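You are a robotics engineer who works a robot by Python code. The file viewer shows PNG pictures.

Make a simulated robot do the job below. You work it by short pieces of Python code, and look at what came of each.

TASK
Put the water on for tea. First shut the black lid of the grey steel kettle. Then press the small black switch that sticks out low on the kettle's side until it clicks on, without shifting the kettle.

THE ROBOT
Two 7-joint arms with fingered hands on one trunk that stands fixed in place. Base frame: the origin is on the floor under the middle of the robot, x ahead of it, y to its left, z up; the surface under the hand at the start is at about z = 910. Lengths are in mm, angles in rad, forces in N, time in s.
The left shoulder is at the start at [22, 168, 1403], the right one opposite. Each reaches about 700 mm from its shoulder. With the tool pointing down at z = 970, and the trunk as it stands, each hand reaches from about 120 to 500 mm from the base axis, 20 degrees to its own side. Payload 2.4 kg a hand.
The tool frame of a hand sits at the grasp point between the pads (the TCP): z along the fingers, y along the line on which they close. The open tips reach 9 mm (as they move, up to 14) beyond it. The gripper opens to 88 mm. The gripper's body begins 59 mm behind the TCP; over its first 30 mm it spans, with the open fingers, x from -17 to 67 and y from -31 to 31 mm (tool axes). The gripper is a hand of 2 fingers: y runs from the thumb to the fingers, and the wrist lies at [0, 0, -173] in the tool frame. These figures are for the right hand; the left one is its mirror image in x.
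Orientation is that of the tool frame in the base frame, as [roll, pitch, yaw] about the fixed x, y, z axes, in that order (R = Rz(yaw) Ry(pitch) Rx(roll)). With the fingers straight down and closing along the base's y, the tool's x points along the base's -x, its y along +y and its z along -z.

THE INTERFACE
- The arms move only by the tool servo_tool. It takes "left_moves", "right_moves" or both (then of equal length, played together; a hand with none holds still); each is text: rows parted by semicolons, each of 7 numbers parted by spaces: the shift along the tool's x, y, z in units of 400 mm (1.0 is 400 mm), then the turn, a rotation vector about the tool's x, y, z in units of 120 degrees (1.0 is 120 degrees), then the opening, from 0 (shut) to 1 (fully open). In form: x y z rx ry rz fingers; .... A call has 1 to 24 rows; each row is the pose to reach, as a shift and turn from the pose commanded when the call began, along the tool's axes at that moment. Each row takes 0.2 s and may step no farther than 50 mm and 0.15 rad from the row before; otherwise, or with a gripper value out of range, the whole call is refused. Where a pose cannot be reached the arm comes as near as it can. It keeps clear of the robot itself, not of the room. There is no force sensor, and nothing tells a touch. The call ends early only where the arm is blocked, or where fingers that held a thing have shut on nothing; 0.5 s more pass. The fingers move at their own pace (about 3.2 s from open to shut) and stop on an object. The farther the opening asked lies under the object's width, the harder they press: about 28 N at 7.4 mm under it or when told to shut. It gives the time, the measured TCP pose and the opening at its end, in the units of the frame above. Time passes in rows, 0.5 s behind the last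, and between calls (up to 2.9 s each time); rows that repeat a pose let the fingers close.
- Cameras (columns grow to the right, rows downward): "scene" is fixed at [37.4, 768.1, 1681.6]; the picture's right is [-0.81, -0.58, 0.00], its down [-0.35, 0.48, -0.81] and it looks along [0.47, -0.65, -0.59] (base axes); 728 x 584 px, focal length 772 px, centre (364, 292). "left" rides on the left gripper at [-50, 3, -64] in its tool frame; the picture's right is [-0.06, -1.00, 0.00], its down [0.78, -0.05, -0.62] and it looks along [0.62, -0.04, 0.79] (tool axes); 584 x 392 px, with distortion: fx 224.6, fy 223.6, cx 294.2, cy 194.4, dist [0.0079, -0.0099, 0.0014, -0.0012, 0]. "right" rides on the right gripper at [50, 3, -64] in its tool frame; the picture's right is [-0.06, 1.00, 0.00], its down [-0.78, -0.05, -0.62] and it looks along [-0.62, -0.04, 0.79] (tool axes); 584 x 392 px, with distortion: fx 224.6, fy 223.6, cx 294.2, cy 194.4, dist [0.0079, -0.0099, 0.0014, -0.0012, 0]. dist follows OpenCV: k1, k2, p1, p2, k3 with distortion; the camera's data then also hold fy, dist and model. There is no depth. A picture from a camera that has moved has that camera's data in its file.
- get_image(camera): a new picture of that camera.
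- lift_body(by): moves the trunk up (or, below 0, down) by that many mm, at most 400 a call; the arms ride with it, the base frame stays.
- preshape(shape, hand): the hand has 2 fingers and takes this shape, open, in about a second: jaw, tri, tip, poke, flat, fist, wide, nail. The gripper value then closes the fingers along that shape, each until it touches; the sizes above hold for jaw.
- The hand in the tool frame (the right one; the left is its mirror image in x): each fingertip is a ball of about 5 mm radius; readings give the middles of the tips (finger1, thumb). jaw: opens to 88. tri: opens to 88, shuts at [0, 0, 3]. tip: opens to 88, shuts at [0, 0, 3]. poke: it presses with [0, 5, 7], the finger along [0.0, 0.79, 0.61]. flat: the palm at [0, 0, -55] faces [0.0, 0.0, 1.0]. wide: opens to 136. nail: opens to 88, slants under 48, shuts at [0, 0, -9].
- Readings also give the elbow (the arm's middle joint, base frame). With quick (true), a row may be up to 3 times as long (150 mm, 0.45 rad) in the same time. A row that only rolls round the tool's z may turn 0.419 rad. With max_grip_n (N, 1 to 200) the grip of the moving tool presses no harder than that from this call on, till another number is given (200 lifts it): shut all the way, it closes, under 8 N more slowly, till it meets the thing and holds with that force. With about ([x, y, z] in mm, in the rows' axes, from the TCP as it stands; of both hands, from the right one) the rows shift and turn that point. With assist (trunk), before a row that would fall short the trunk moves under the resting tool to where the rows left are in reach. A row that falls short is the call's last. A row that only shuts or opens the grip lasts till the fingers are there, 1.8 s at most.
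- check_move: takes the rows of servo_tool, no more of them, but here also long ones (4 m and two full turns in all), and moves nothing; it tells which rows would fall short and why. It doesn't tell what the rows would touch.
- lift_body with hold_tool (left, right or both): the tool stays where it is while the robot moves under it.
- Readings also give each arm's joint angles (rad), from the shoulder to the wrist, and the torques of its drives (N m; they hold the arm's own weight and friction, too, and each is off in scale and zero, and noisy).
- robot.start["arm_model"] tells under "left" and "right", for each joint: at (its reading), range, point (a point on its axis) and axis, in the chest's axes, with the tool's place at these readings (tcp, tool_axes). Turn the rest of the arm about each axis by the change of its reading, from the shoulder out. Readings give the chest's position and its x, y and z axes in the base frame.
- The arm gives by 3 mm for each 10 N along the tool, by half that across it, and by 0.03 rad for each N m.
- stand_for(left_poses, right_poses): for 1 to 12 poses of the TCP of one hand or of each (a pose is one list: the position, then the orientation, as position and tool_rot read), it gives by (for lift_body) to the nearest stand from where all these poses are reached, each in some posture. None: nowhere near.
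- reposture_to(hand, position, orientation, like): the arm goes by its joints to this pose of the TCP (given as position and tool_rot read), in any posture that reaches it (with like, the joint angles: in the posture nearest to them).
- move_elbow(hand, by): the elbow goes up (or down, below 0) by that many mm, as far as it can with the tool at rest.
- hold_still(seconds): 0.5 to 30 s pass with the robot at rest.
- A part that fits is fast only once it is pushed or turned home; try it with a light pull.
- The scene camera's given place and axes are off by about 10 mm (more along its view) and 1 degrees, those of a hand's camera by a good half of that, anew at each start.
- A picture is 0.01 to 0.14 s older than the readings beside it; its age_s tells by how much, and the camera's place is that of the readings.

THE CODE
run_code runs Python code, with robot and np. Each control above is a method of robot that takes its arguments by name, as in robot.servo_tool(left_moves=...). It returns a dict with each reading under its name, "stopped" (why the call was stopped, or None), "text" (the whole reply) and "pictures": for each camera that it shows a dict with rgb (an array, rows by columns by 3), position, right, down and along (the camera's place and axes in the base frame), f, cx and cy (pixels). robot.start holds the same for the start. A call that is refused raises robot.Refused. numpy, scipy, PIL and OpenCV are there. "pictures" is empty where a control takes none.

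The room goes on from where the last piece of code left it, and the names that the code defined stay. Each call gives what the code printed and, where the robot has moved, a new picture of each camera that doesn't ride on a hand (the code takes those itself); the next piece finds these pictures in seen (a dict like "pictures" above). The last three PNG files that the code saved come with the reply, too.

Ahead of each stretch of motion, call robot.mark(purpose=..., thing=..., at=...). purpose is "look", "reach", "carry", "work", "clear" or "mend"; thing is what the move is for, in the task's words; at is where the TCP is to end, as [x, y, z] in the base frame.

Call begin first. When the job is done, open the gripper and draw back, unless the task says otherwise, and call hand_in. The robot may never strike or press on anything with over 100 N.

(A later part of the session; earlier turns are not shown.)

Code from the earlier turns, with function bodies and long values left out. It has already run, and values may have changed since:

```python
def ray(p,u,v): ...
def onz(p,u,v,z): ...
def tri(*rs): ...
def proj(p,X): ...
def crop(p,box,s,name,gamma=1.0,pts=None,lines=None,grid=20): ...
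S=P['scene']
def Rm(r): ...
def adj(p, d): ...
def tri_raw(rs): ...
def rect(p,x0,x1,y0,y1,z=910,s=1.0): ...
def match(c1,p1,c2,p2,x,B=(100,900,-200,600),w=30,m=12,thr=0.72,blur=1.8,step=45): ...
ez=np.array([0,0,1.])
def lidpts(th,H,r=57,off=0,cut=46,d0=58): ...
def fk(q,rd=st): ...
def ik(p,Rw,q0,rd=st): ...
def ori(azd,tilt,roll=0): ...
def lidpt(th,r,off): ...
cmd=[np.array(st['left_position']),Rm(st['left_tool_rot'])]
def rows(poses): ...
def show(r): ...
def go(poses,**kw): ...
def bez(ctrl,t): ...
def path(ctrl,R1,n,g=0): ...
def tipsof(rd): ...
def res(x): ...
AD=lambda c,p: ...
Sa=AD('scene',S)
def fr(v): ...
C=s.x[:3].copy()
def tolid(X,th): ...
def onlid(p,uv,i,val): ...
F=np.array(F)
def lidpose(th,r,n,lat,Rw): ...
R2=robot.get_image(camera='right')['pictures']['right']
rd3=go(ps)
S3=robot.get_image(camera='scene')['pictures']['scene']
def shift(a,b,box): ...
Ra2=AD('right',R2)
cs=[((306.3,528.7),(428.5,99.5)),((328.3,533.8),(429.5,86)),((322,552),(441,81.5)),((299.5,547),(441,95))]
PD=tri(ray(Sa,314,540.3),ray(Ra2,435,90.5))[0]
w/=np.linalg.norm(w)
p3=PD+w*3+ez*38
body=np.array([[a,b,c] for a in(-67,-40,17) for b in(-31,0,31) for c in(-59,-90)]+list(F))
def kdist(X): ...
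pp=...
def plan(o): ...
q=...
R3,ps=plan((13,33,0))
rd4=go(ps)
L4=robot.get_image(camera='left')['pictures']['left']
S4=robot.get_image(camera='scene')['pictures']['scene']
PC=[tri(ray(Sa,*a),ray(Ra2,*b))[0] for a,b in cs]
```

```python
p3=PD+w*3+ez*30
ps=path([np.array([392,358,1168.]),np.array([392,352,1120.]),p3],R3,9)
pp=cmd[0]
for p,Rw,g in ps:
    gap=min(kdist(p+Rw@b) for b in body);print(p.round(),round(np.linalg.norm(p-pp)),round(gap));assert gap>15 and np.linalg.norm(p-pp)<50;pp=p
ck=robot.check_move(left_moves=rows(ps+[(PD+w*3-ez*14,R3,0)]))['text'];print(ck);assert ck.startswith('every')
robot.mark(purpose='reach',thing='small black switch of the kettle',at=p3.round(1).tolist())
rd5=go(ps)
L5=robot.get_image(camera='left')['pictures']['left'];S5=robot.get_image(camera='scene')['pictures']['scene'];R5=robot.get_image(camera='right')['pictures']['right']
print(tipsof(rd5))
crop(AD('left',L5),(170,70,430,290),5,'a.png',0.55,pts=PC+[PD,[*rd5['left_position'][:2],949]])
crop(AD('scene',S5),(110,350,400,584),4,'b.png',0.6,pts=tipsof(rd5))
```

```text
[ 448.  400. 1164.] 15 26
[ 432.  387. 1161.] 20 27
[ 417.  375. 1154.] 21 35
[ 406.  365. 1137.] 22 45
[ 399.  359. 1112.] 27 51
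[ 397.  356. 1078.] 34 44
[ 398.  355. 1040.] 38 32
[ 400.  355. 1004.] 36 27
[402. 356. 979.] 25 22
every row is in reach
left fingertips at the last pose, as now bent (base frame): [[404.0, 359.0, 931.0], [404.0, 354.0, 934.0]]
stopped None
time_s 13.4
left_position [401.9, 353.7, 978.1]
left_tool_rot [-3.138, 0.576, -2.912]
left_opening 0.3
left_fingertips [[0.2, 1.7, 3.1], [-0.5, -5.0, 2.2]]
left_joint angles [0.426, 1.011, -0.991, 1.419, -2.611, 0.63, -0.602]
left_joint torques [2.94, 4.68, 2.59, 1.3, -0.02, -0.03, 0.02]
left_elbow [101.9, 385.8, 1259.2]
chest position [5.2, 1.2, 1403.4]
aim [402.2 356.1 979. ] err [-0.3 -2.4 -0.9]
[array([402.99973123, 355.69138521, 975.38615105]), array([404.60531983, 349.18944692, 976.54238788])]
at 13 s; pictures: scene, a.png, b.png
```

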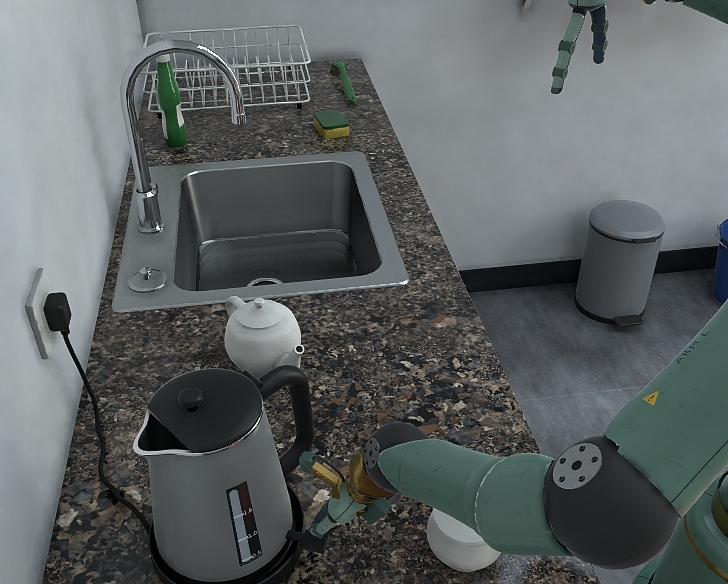

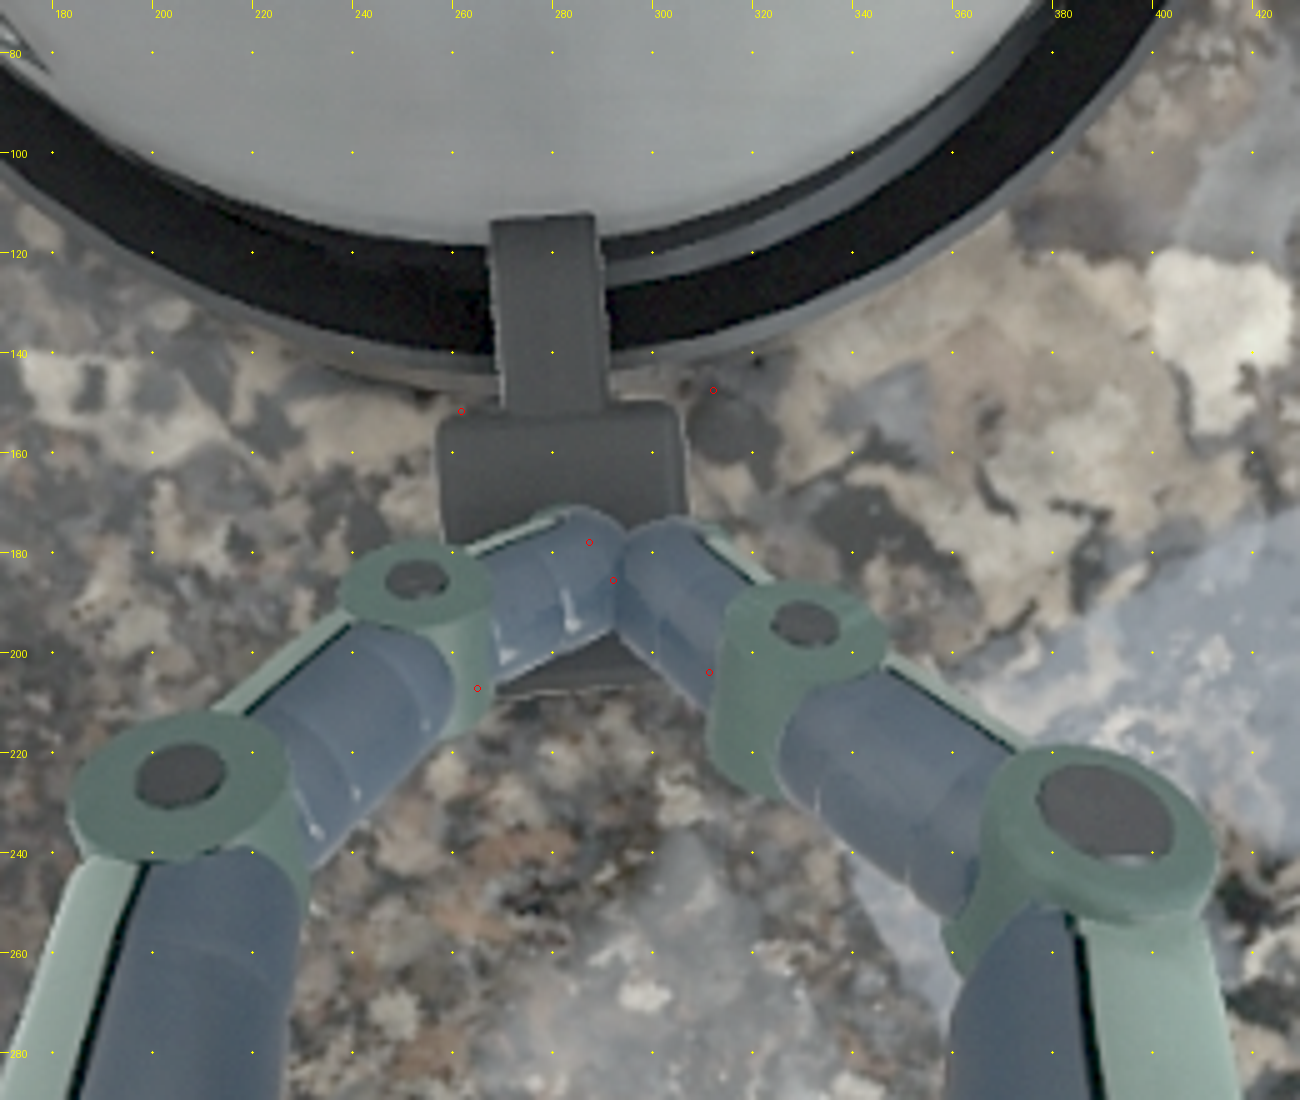

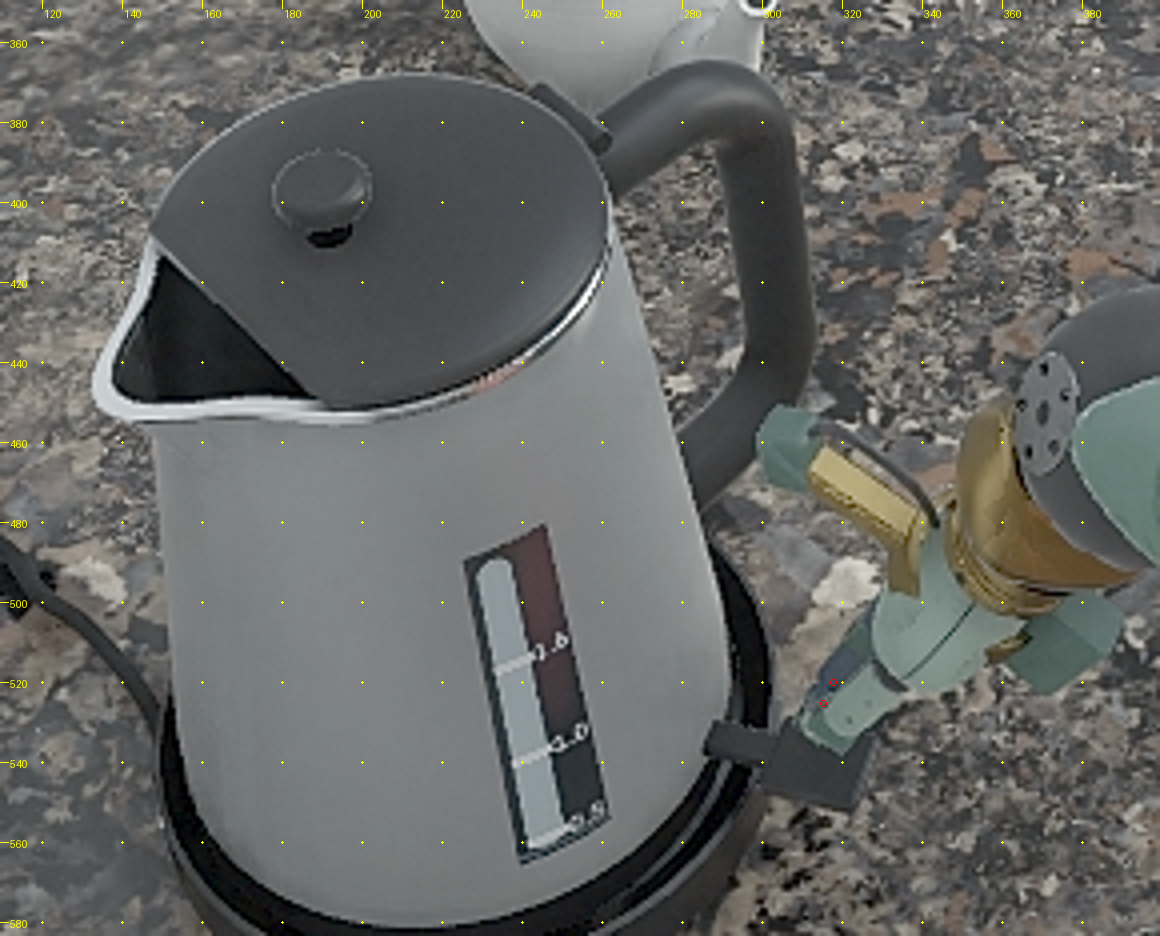

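```python
La5=AD('left',L5)
PD2,er=tri(ray(Sa,314,540.3),ray(La5,283,179));print(PD2,er,'root',tri(ray(Sa,286.7,533.6),ray(La5,278,112.8)))
assert np.linalg.norm(PD2-PD)<6
tm=np.mean(tipsof(rd5),0);dxy=(PD2+w*1.5-tm)*[1,1,0];print(dxy)
dxy=dxy-np.array([0,1.,0])
zc=PD2[2]+2+8   # TCP height at touch
b0=cmd[0]+dxy
ps=[(np.r_[(cmd[0]+.7*dxy)[:2],zc+11],R3,0),(np.r_[b0[:2],zc+4],R3,0)]+[(np.r_[b0[:2],zc-d],R3,0) for d in (0,3,6,8)]
robot.mark(purpose='work',thing='small black switch of the kettle',at=ps[-1][0].round(1).tolist())
rd6=go(ps)
def look():
    L=robot.get_image(camera='left')['pictures']['left'];Sx=robot.get_image(camera='scene')['pictures']['scene'];Rx=robot.get_image(camera='right')['pictures']['right']
    crop(AD('left',L),(170,50,430,270),5,'a.png',0.55,pts=[PD2])
    crop(AD('scene',Sx),(220,470,380,584),8,'b.png',0.55)
    print('gauge',shift(S,Sx,(220,475,268,570)),'knob',shift(S3,Sx,(174,384,196,414)))
    return L,Sx,Rx
L6,S6,R6=look();print(tipsof(rd6))
```

```text
[403.9 359.  952.4] [0.1, 0.1] root (array([434.3, 369.9, 952.5]), [0.1, 0.1])
[-1.31385854  6.05150999 -0.        ]
stopped None
time_s 14.8
left_position [403.0, 361.2, 954.3]
left_tool_rot [-3.138, 0.576, -2.912]
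left_opening 0.9
left_fingertips [[0.2, 1.7, 3.1], [0.6, -5.9, 2.3]]
left_joint angles [0.421, 0.951, -1.004, 1.293, -2.615, 0.552, -0.634]
left_joint torques [2.76, 4.18, 2.56, 1.19, -0.12, -0.14, 0.05]
left_elbow [106.2, 376.7, 1247.6]
chest position [5.4, 1.2, 1403.4]
aim [400.9 361.1 954.4] err [ 2.1  0.1 -0.1]
gauge (0.999, array([0.01, 0.02], dtype=float32)) knob (0.988, array([-0.02, -0.01], dtype=float32))
[array([404.09973123, 363.19138521, 951.58615105]), array([405.06324054, 355.61476803, 952.06209421])]
at 15 s; pictures: scene, a.png, b.png
```

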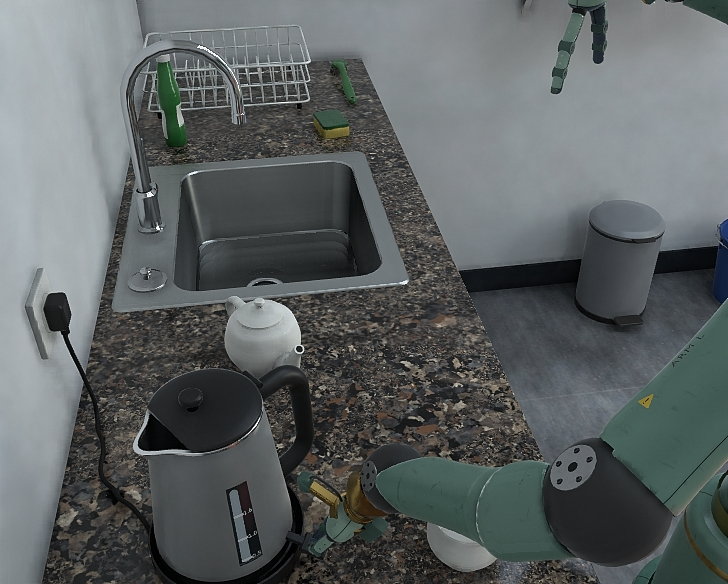

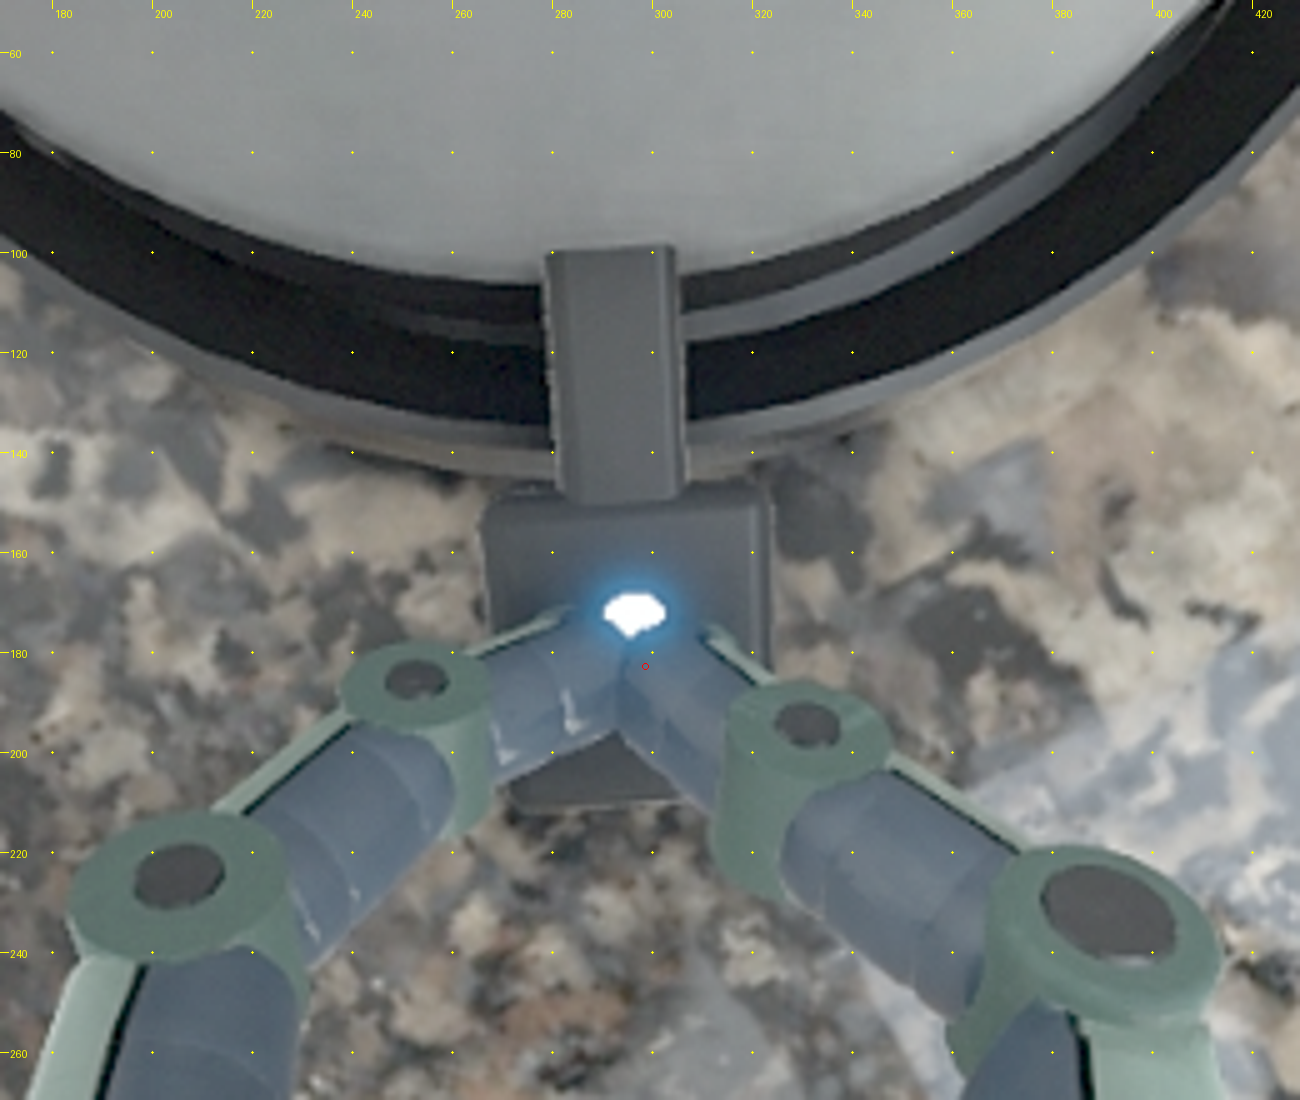

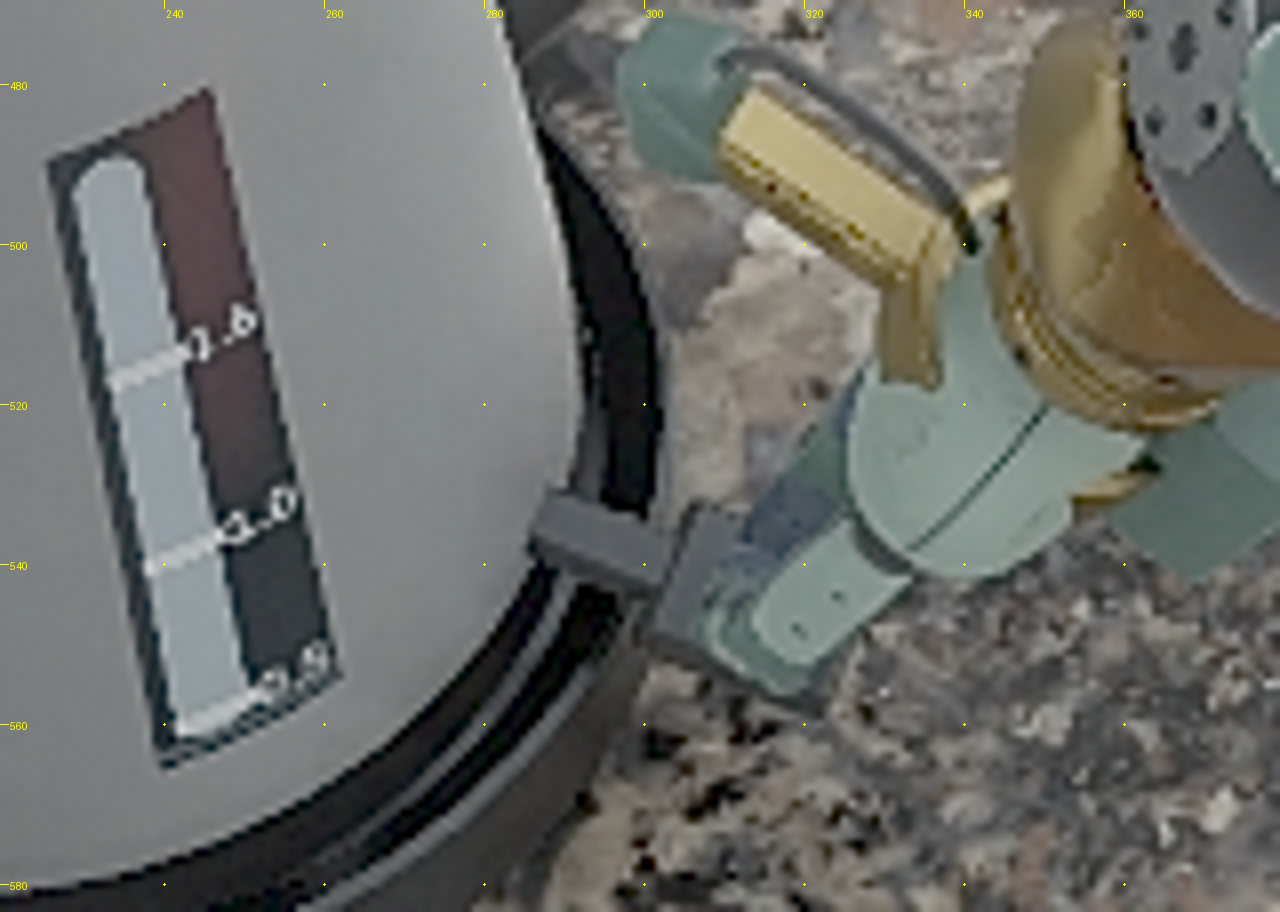

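```python
p7=np.array([345,345,1075.])
ps=path([cmd[0]+[-8,-3,50],p7],ori(10,33),8,g=1)
ps[0]=(ps[0][0],ps[0][1],0)
ck=robot.check_move(left_moves=rows(ps))['text'];print(ck);assert ck.startswith('every')
robot.mark(purpose='clear',thing='small black switch of the kettle',at=p7.tolist())
rd7=go(ps)
L7=robot.get_image(camera='left')['pictures']['left'];S7=robot.get_image(camera='scene')['pictures']['scene']
crop(L7,(0,0,584,392),2,'a.png',0.6,grid=0)
crop(S7,(110,350,400,584),4,'b.png',0.6)
print('gauge',shift(S,S7,(220,475,268,570)),'knob',shift(S3,S7,(174,384,196,414)),'sugar',shift(S,S7,(425,520,510,575)))
```

```text
every row is in reach
left fingertips at the last pose, as now bent (base frame): [[347.0, 346.0, 1072.0], [348.0, 339.0, 1073.0]]
stopped None
time_s 16.8
left_position [343.6, 343.9, 1073.0]
left_tool_rot [-3.138, 0.577, -2.963]
left_opening 88.0
left_fingertips [[-0.1, 49.0, 4.5], [-0.1, -50.1, 2.8]]
left_joint angles [0.302, 1.408, -0.911, 1.988, -2.602, 0.761, -0.403]
left_joint torques [2.1, 5.12, 2.65, 0.63, 0.01, -0.1, -0.04]
left_elbow [56.0, 432.3, 1343.8]
chest position [4.8, 2.7, 1401.9]
aim [ 345.  345. 1075.] err [-1.4 -1.1 -2. ]
gauge (0.997, array([0.01, 0.02], dtype=float32)) knob (0.987, array([0.01, 0.01], dtype=float32)) sugar (0.999, array([0.03, 0.04], dtype=float32))
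at 17 s; pictures: scene, a.png, b.png
```

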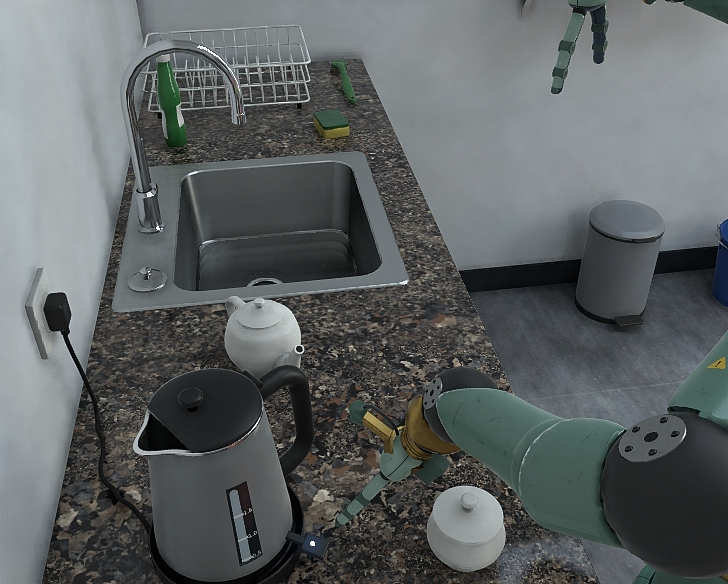

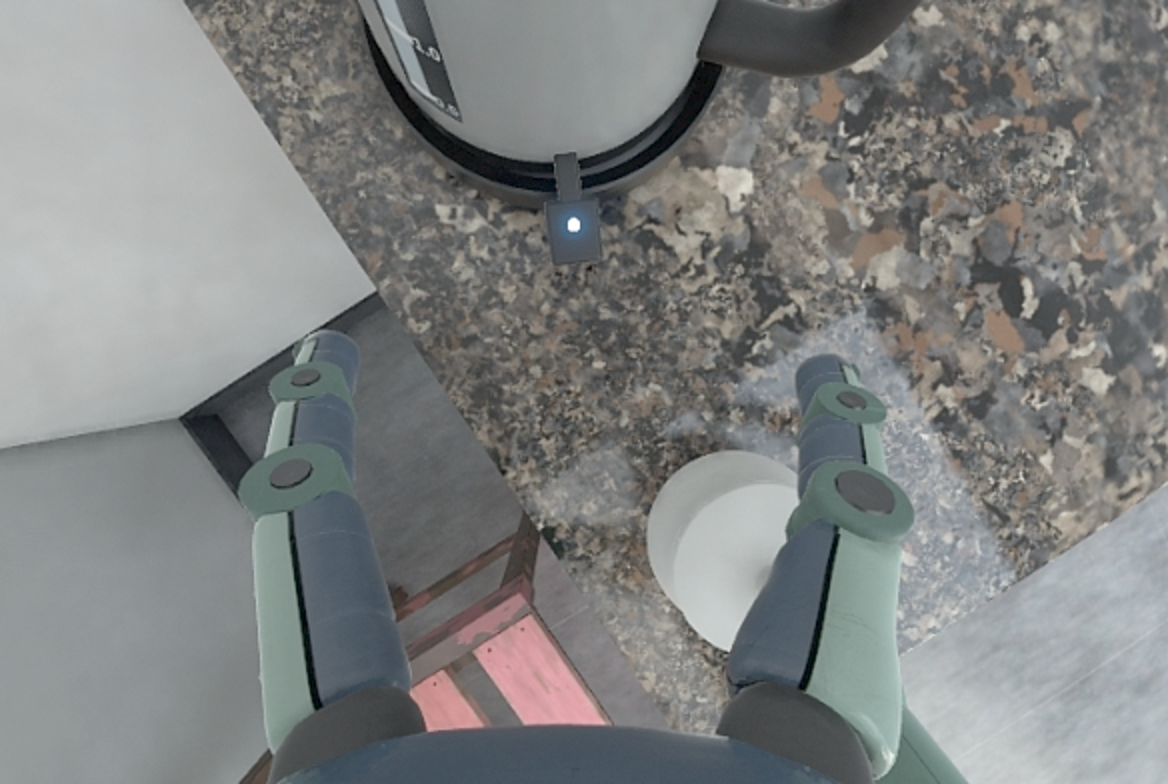

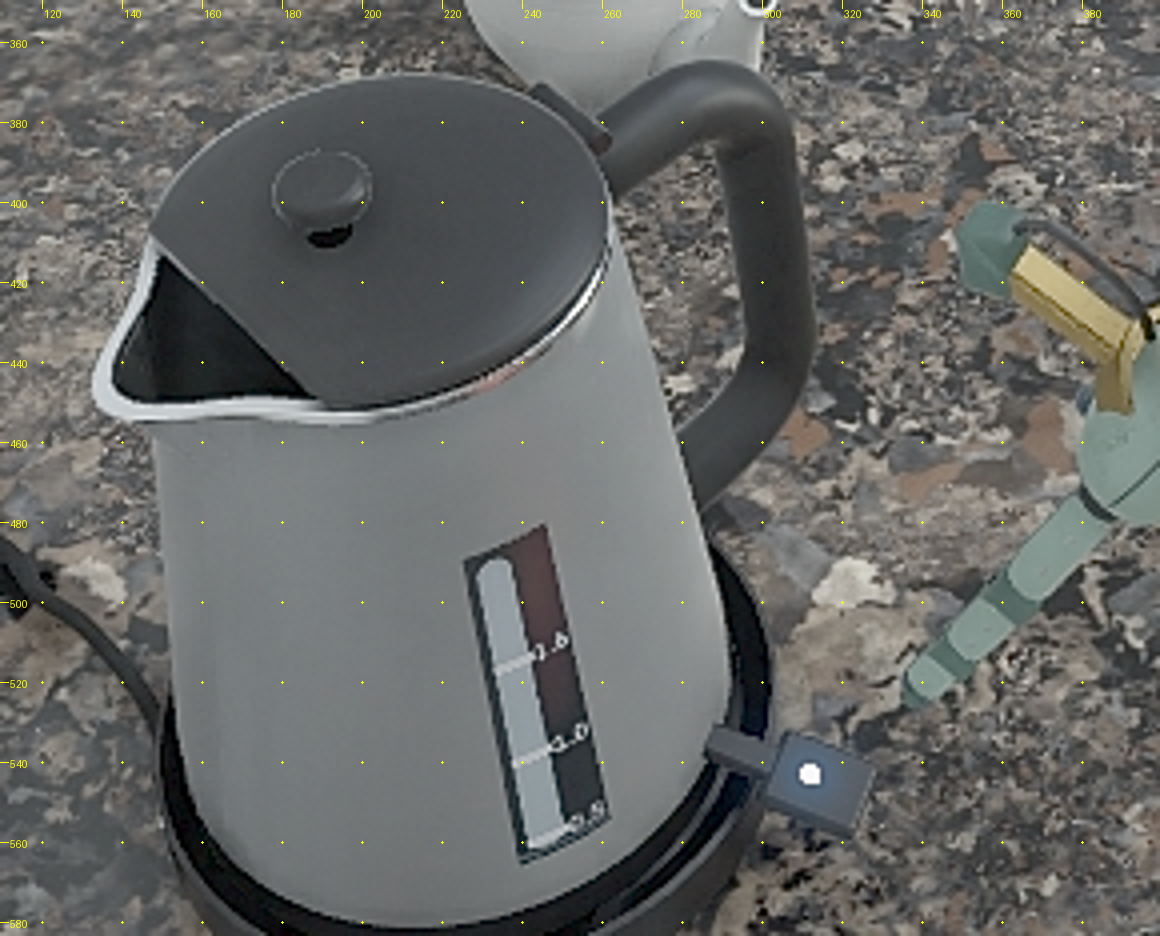

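Request:
hand_in()

```text
Handed in.
```

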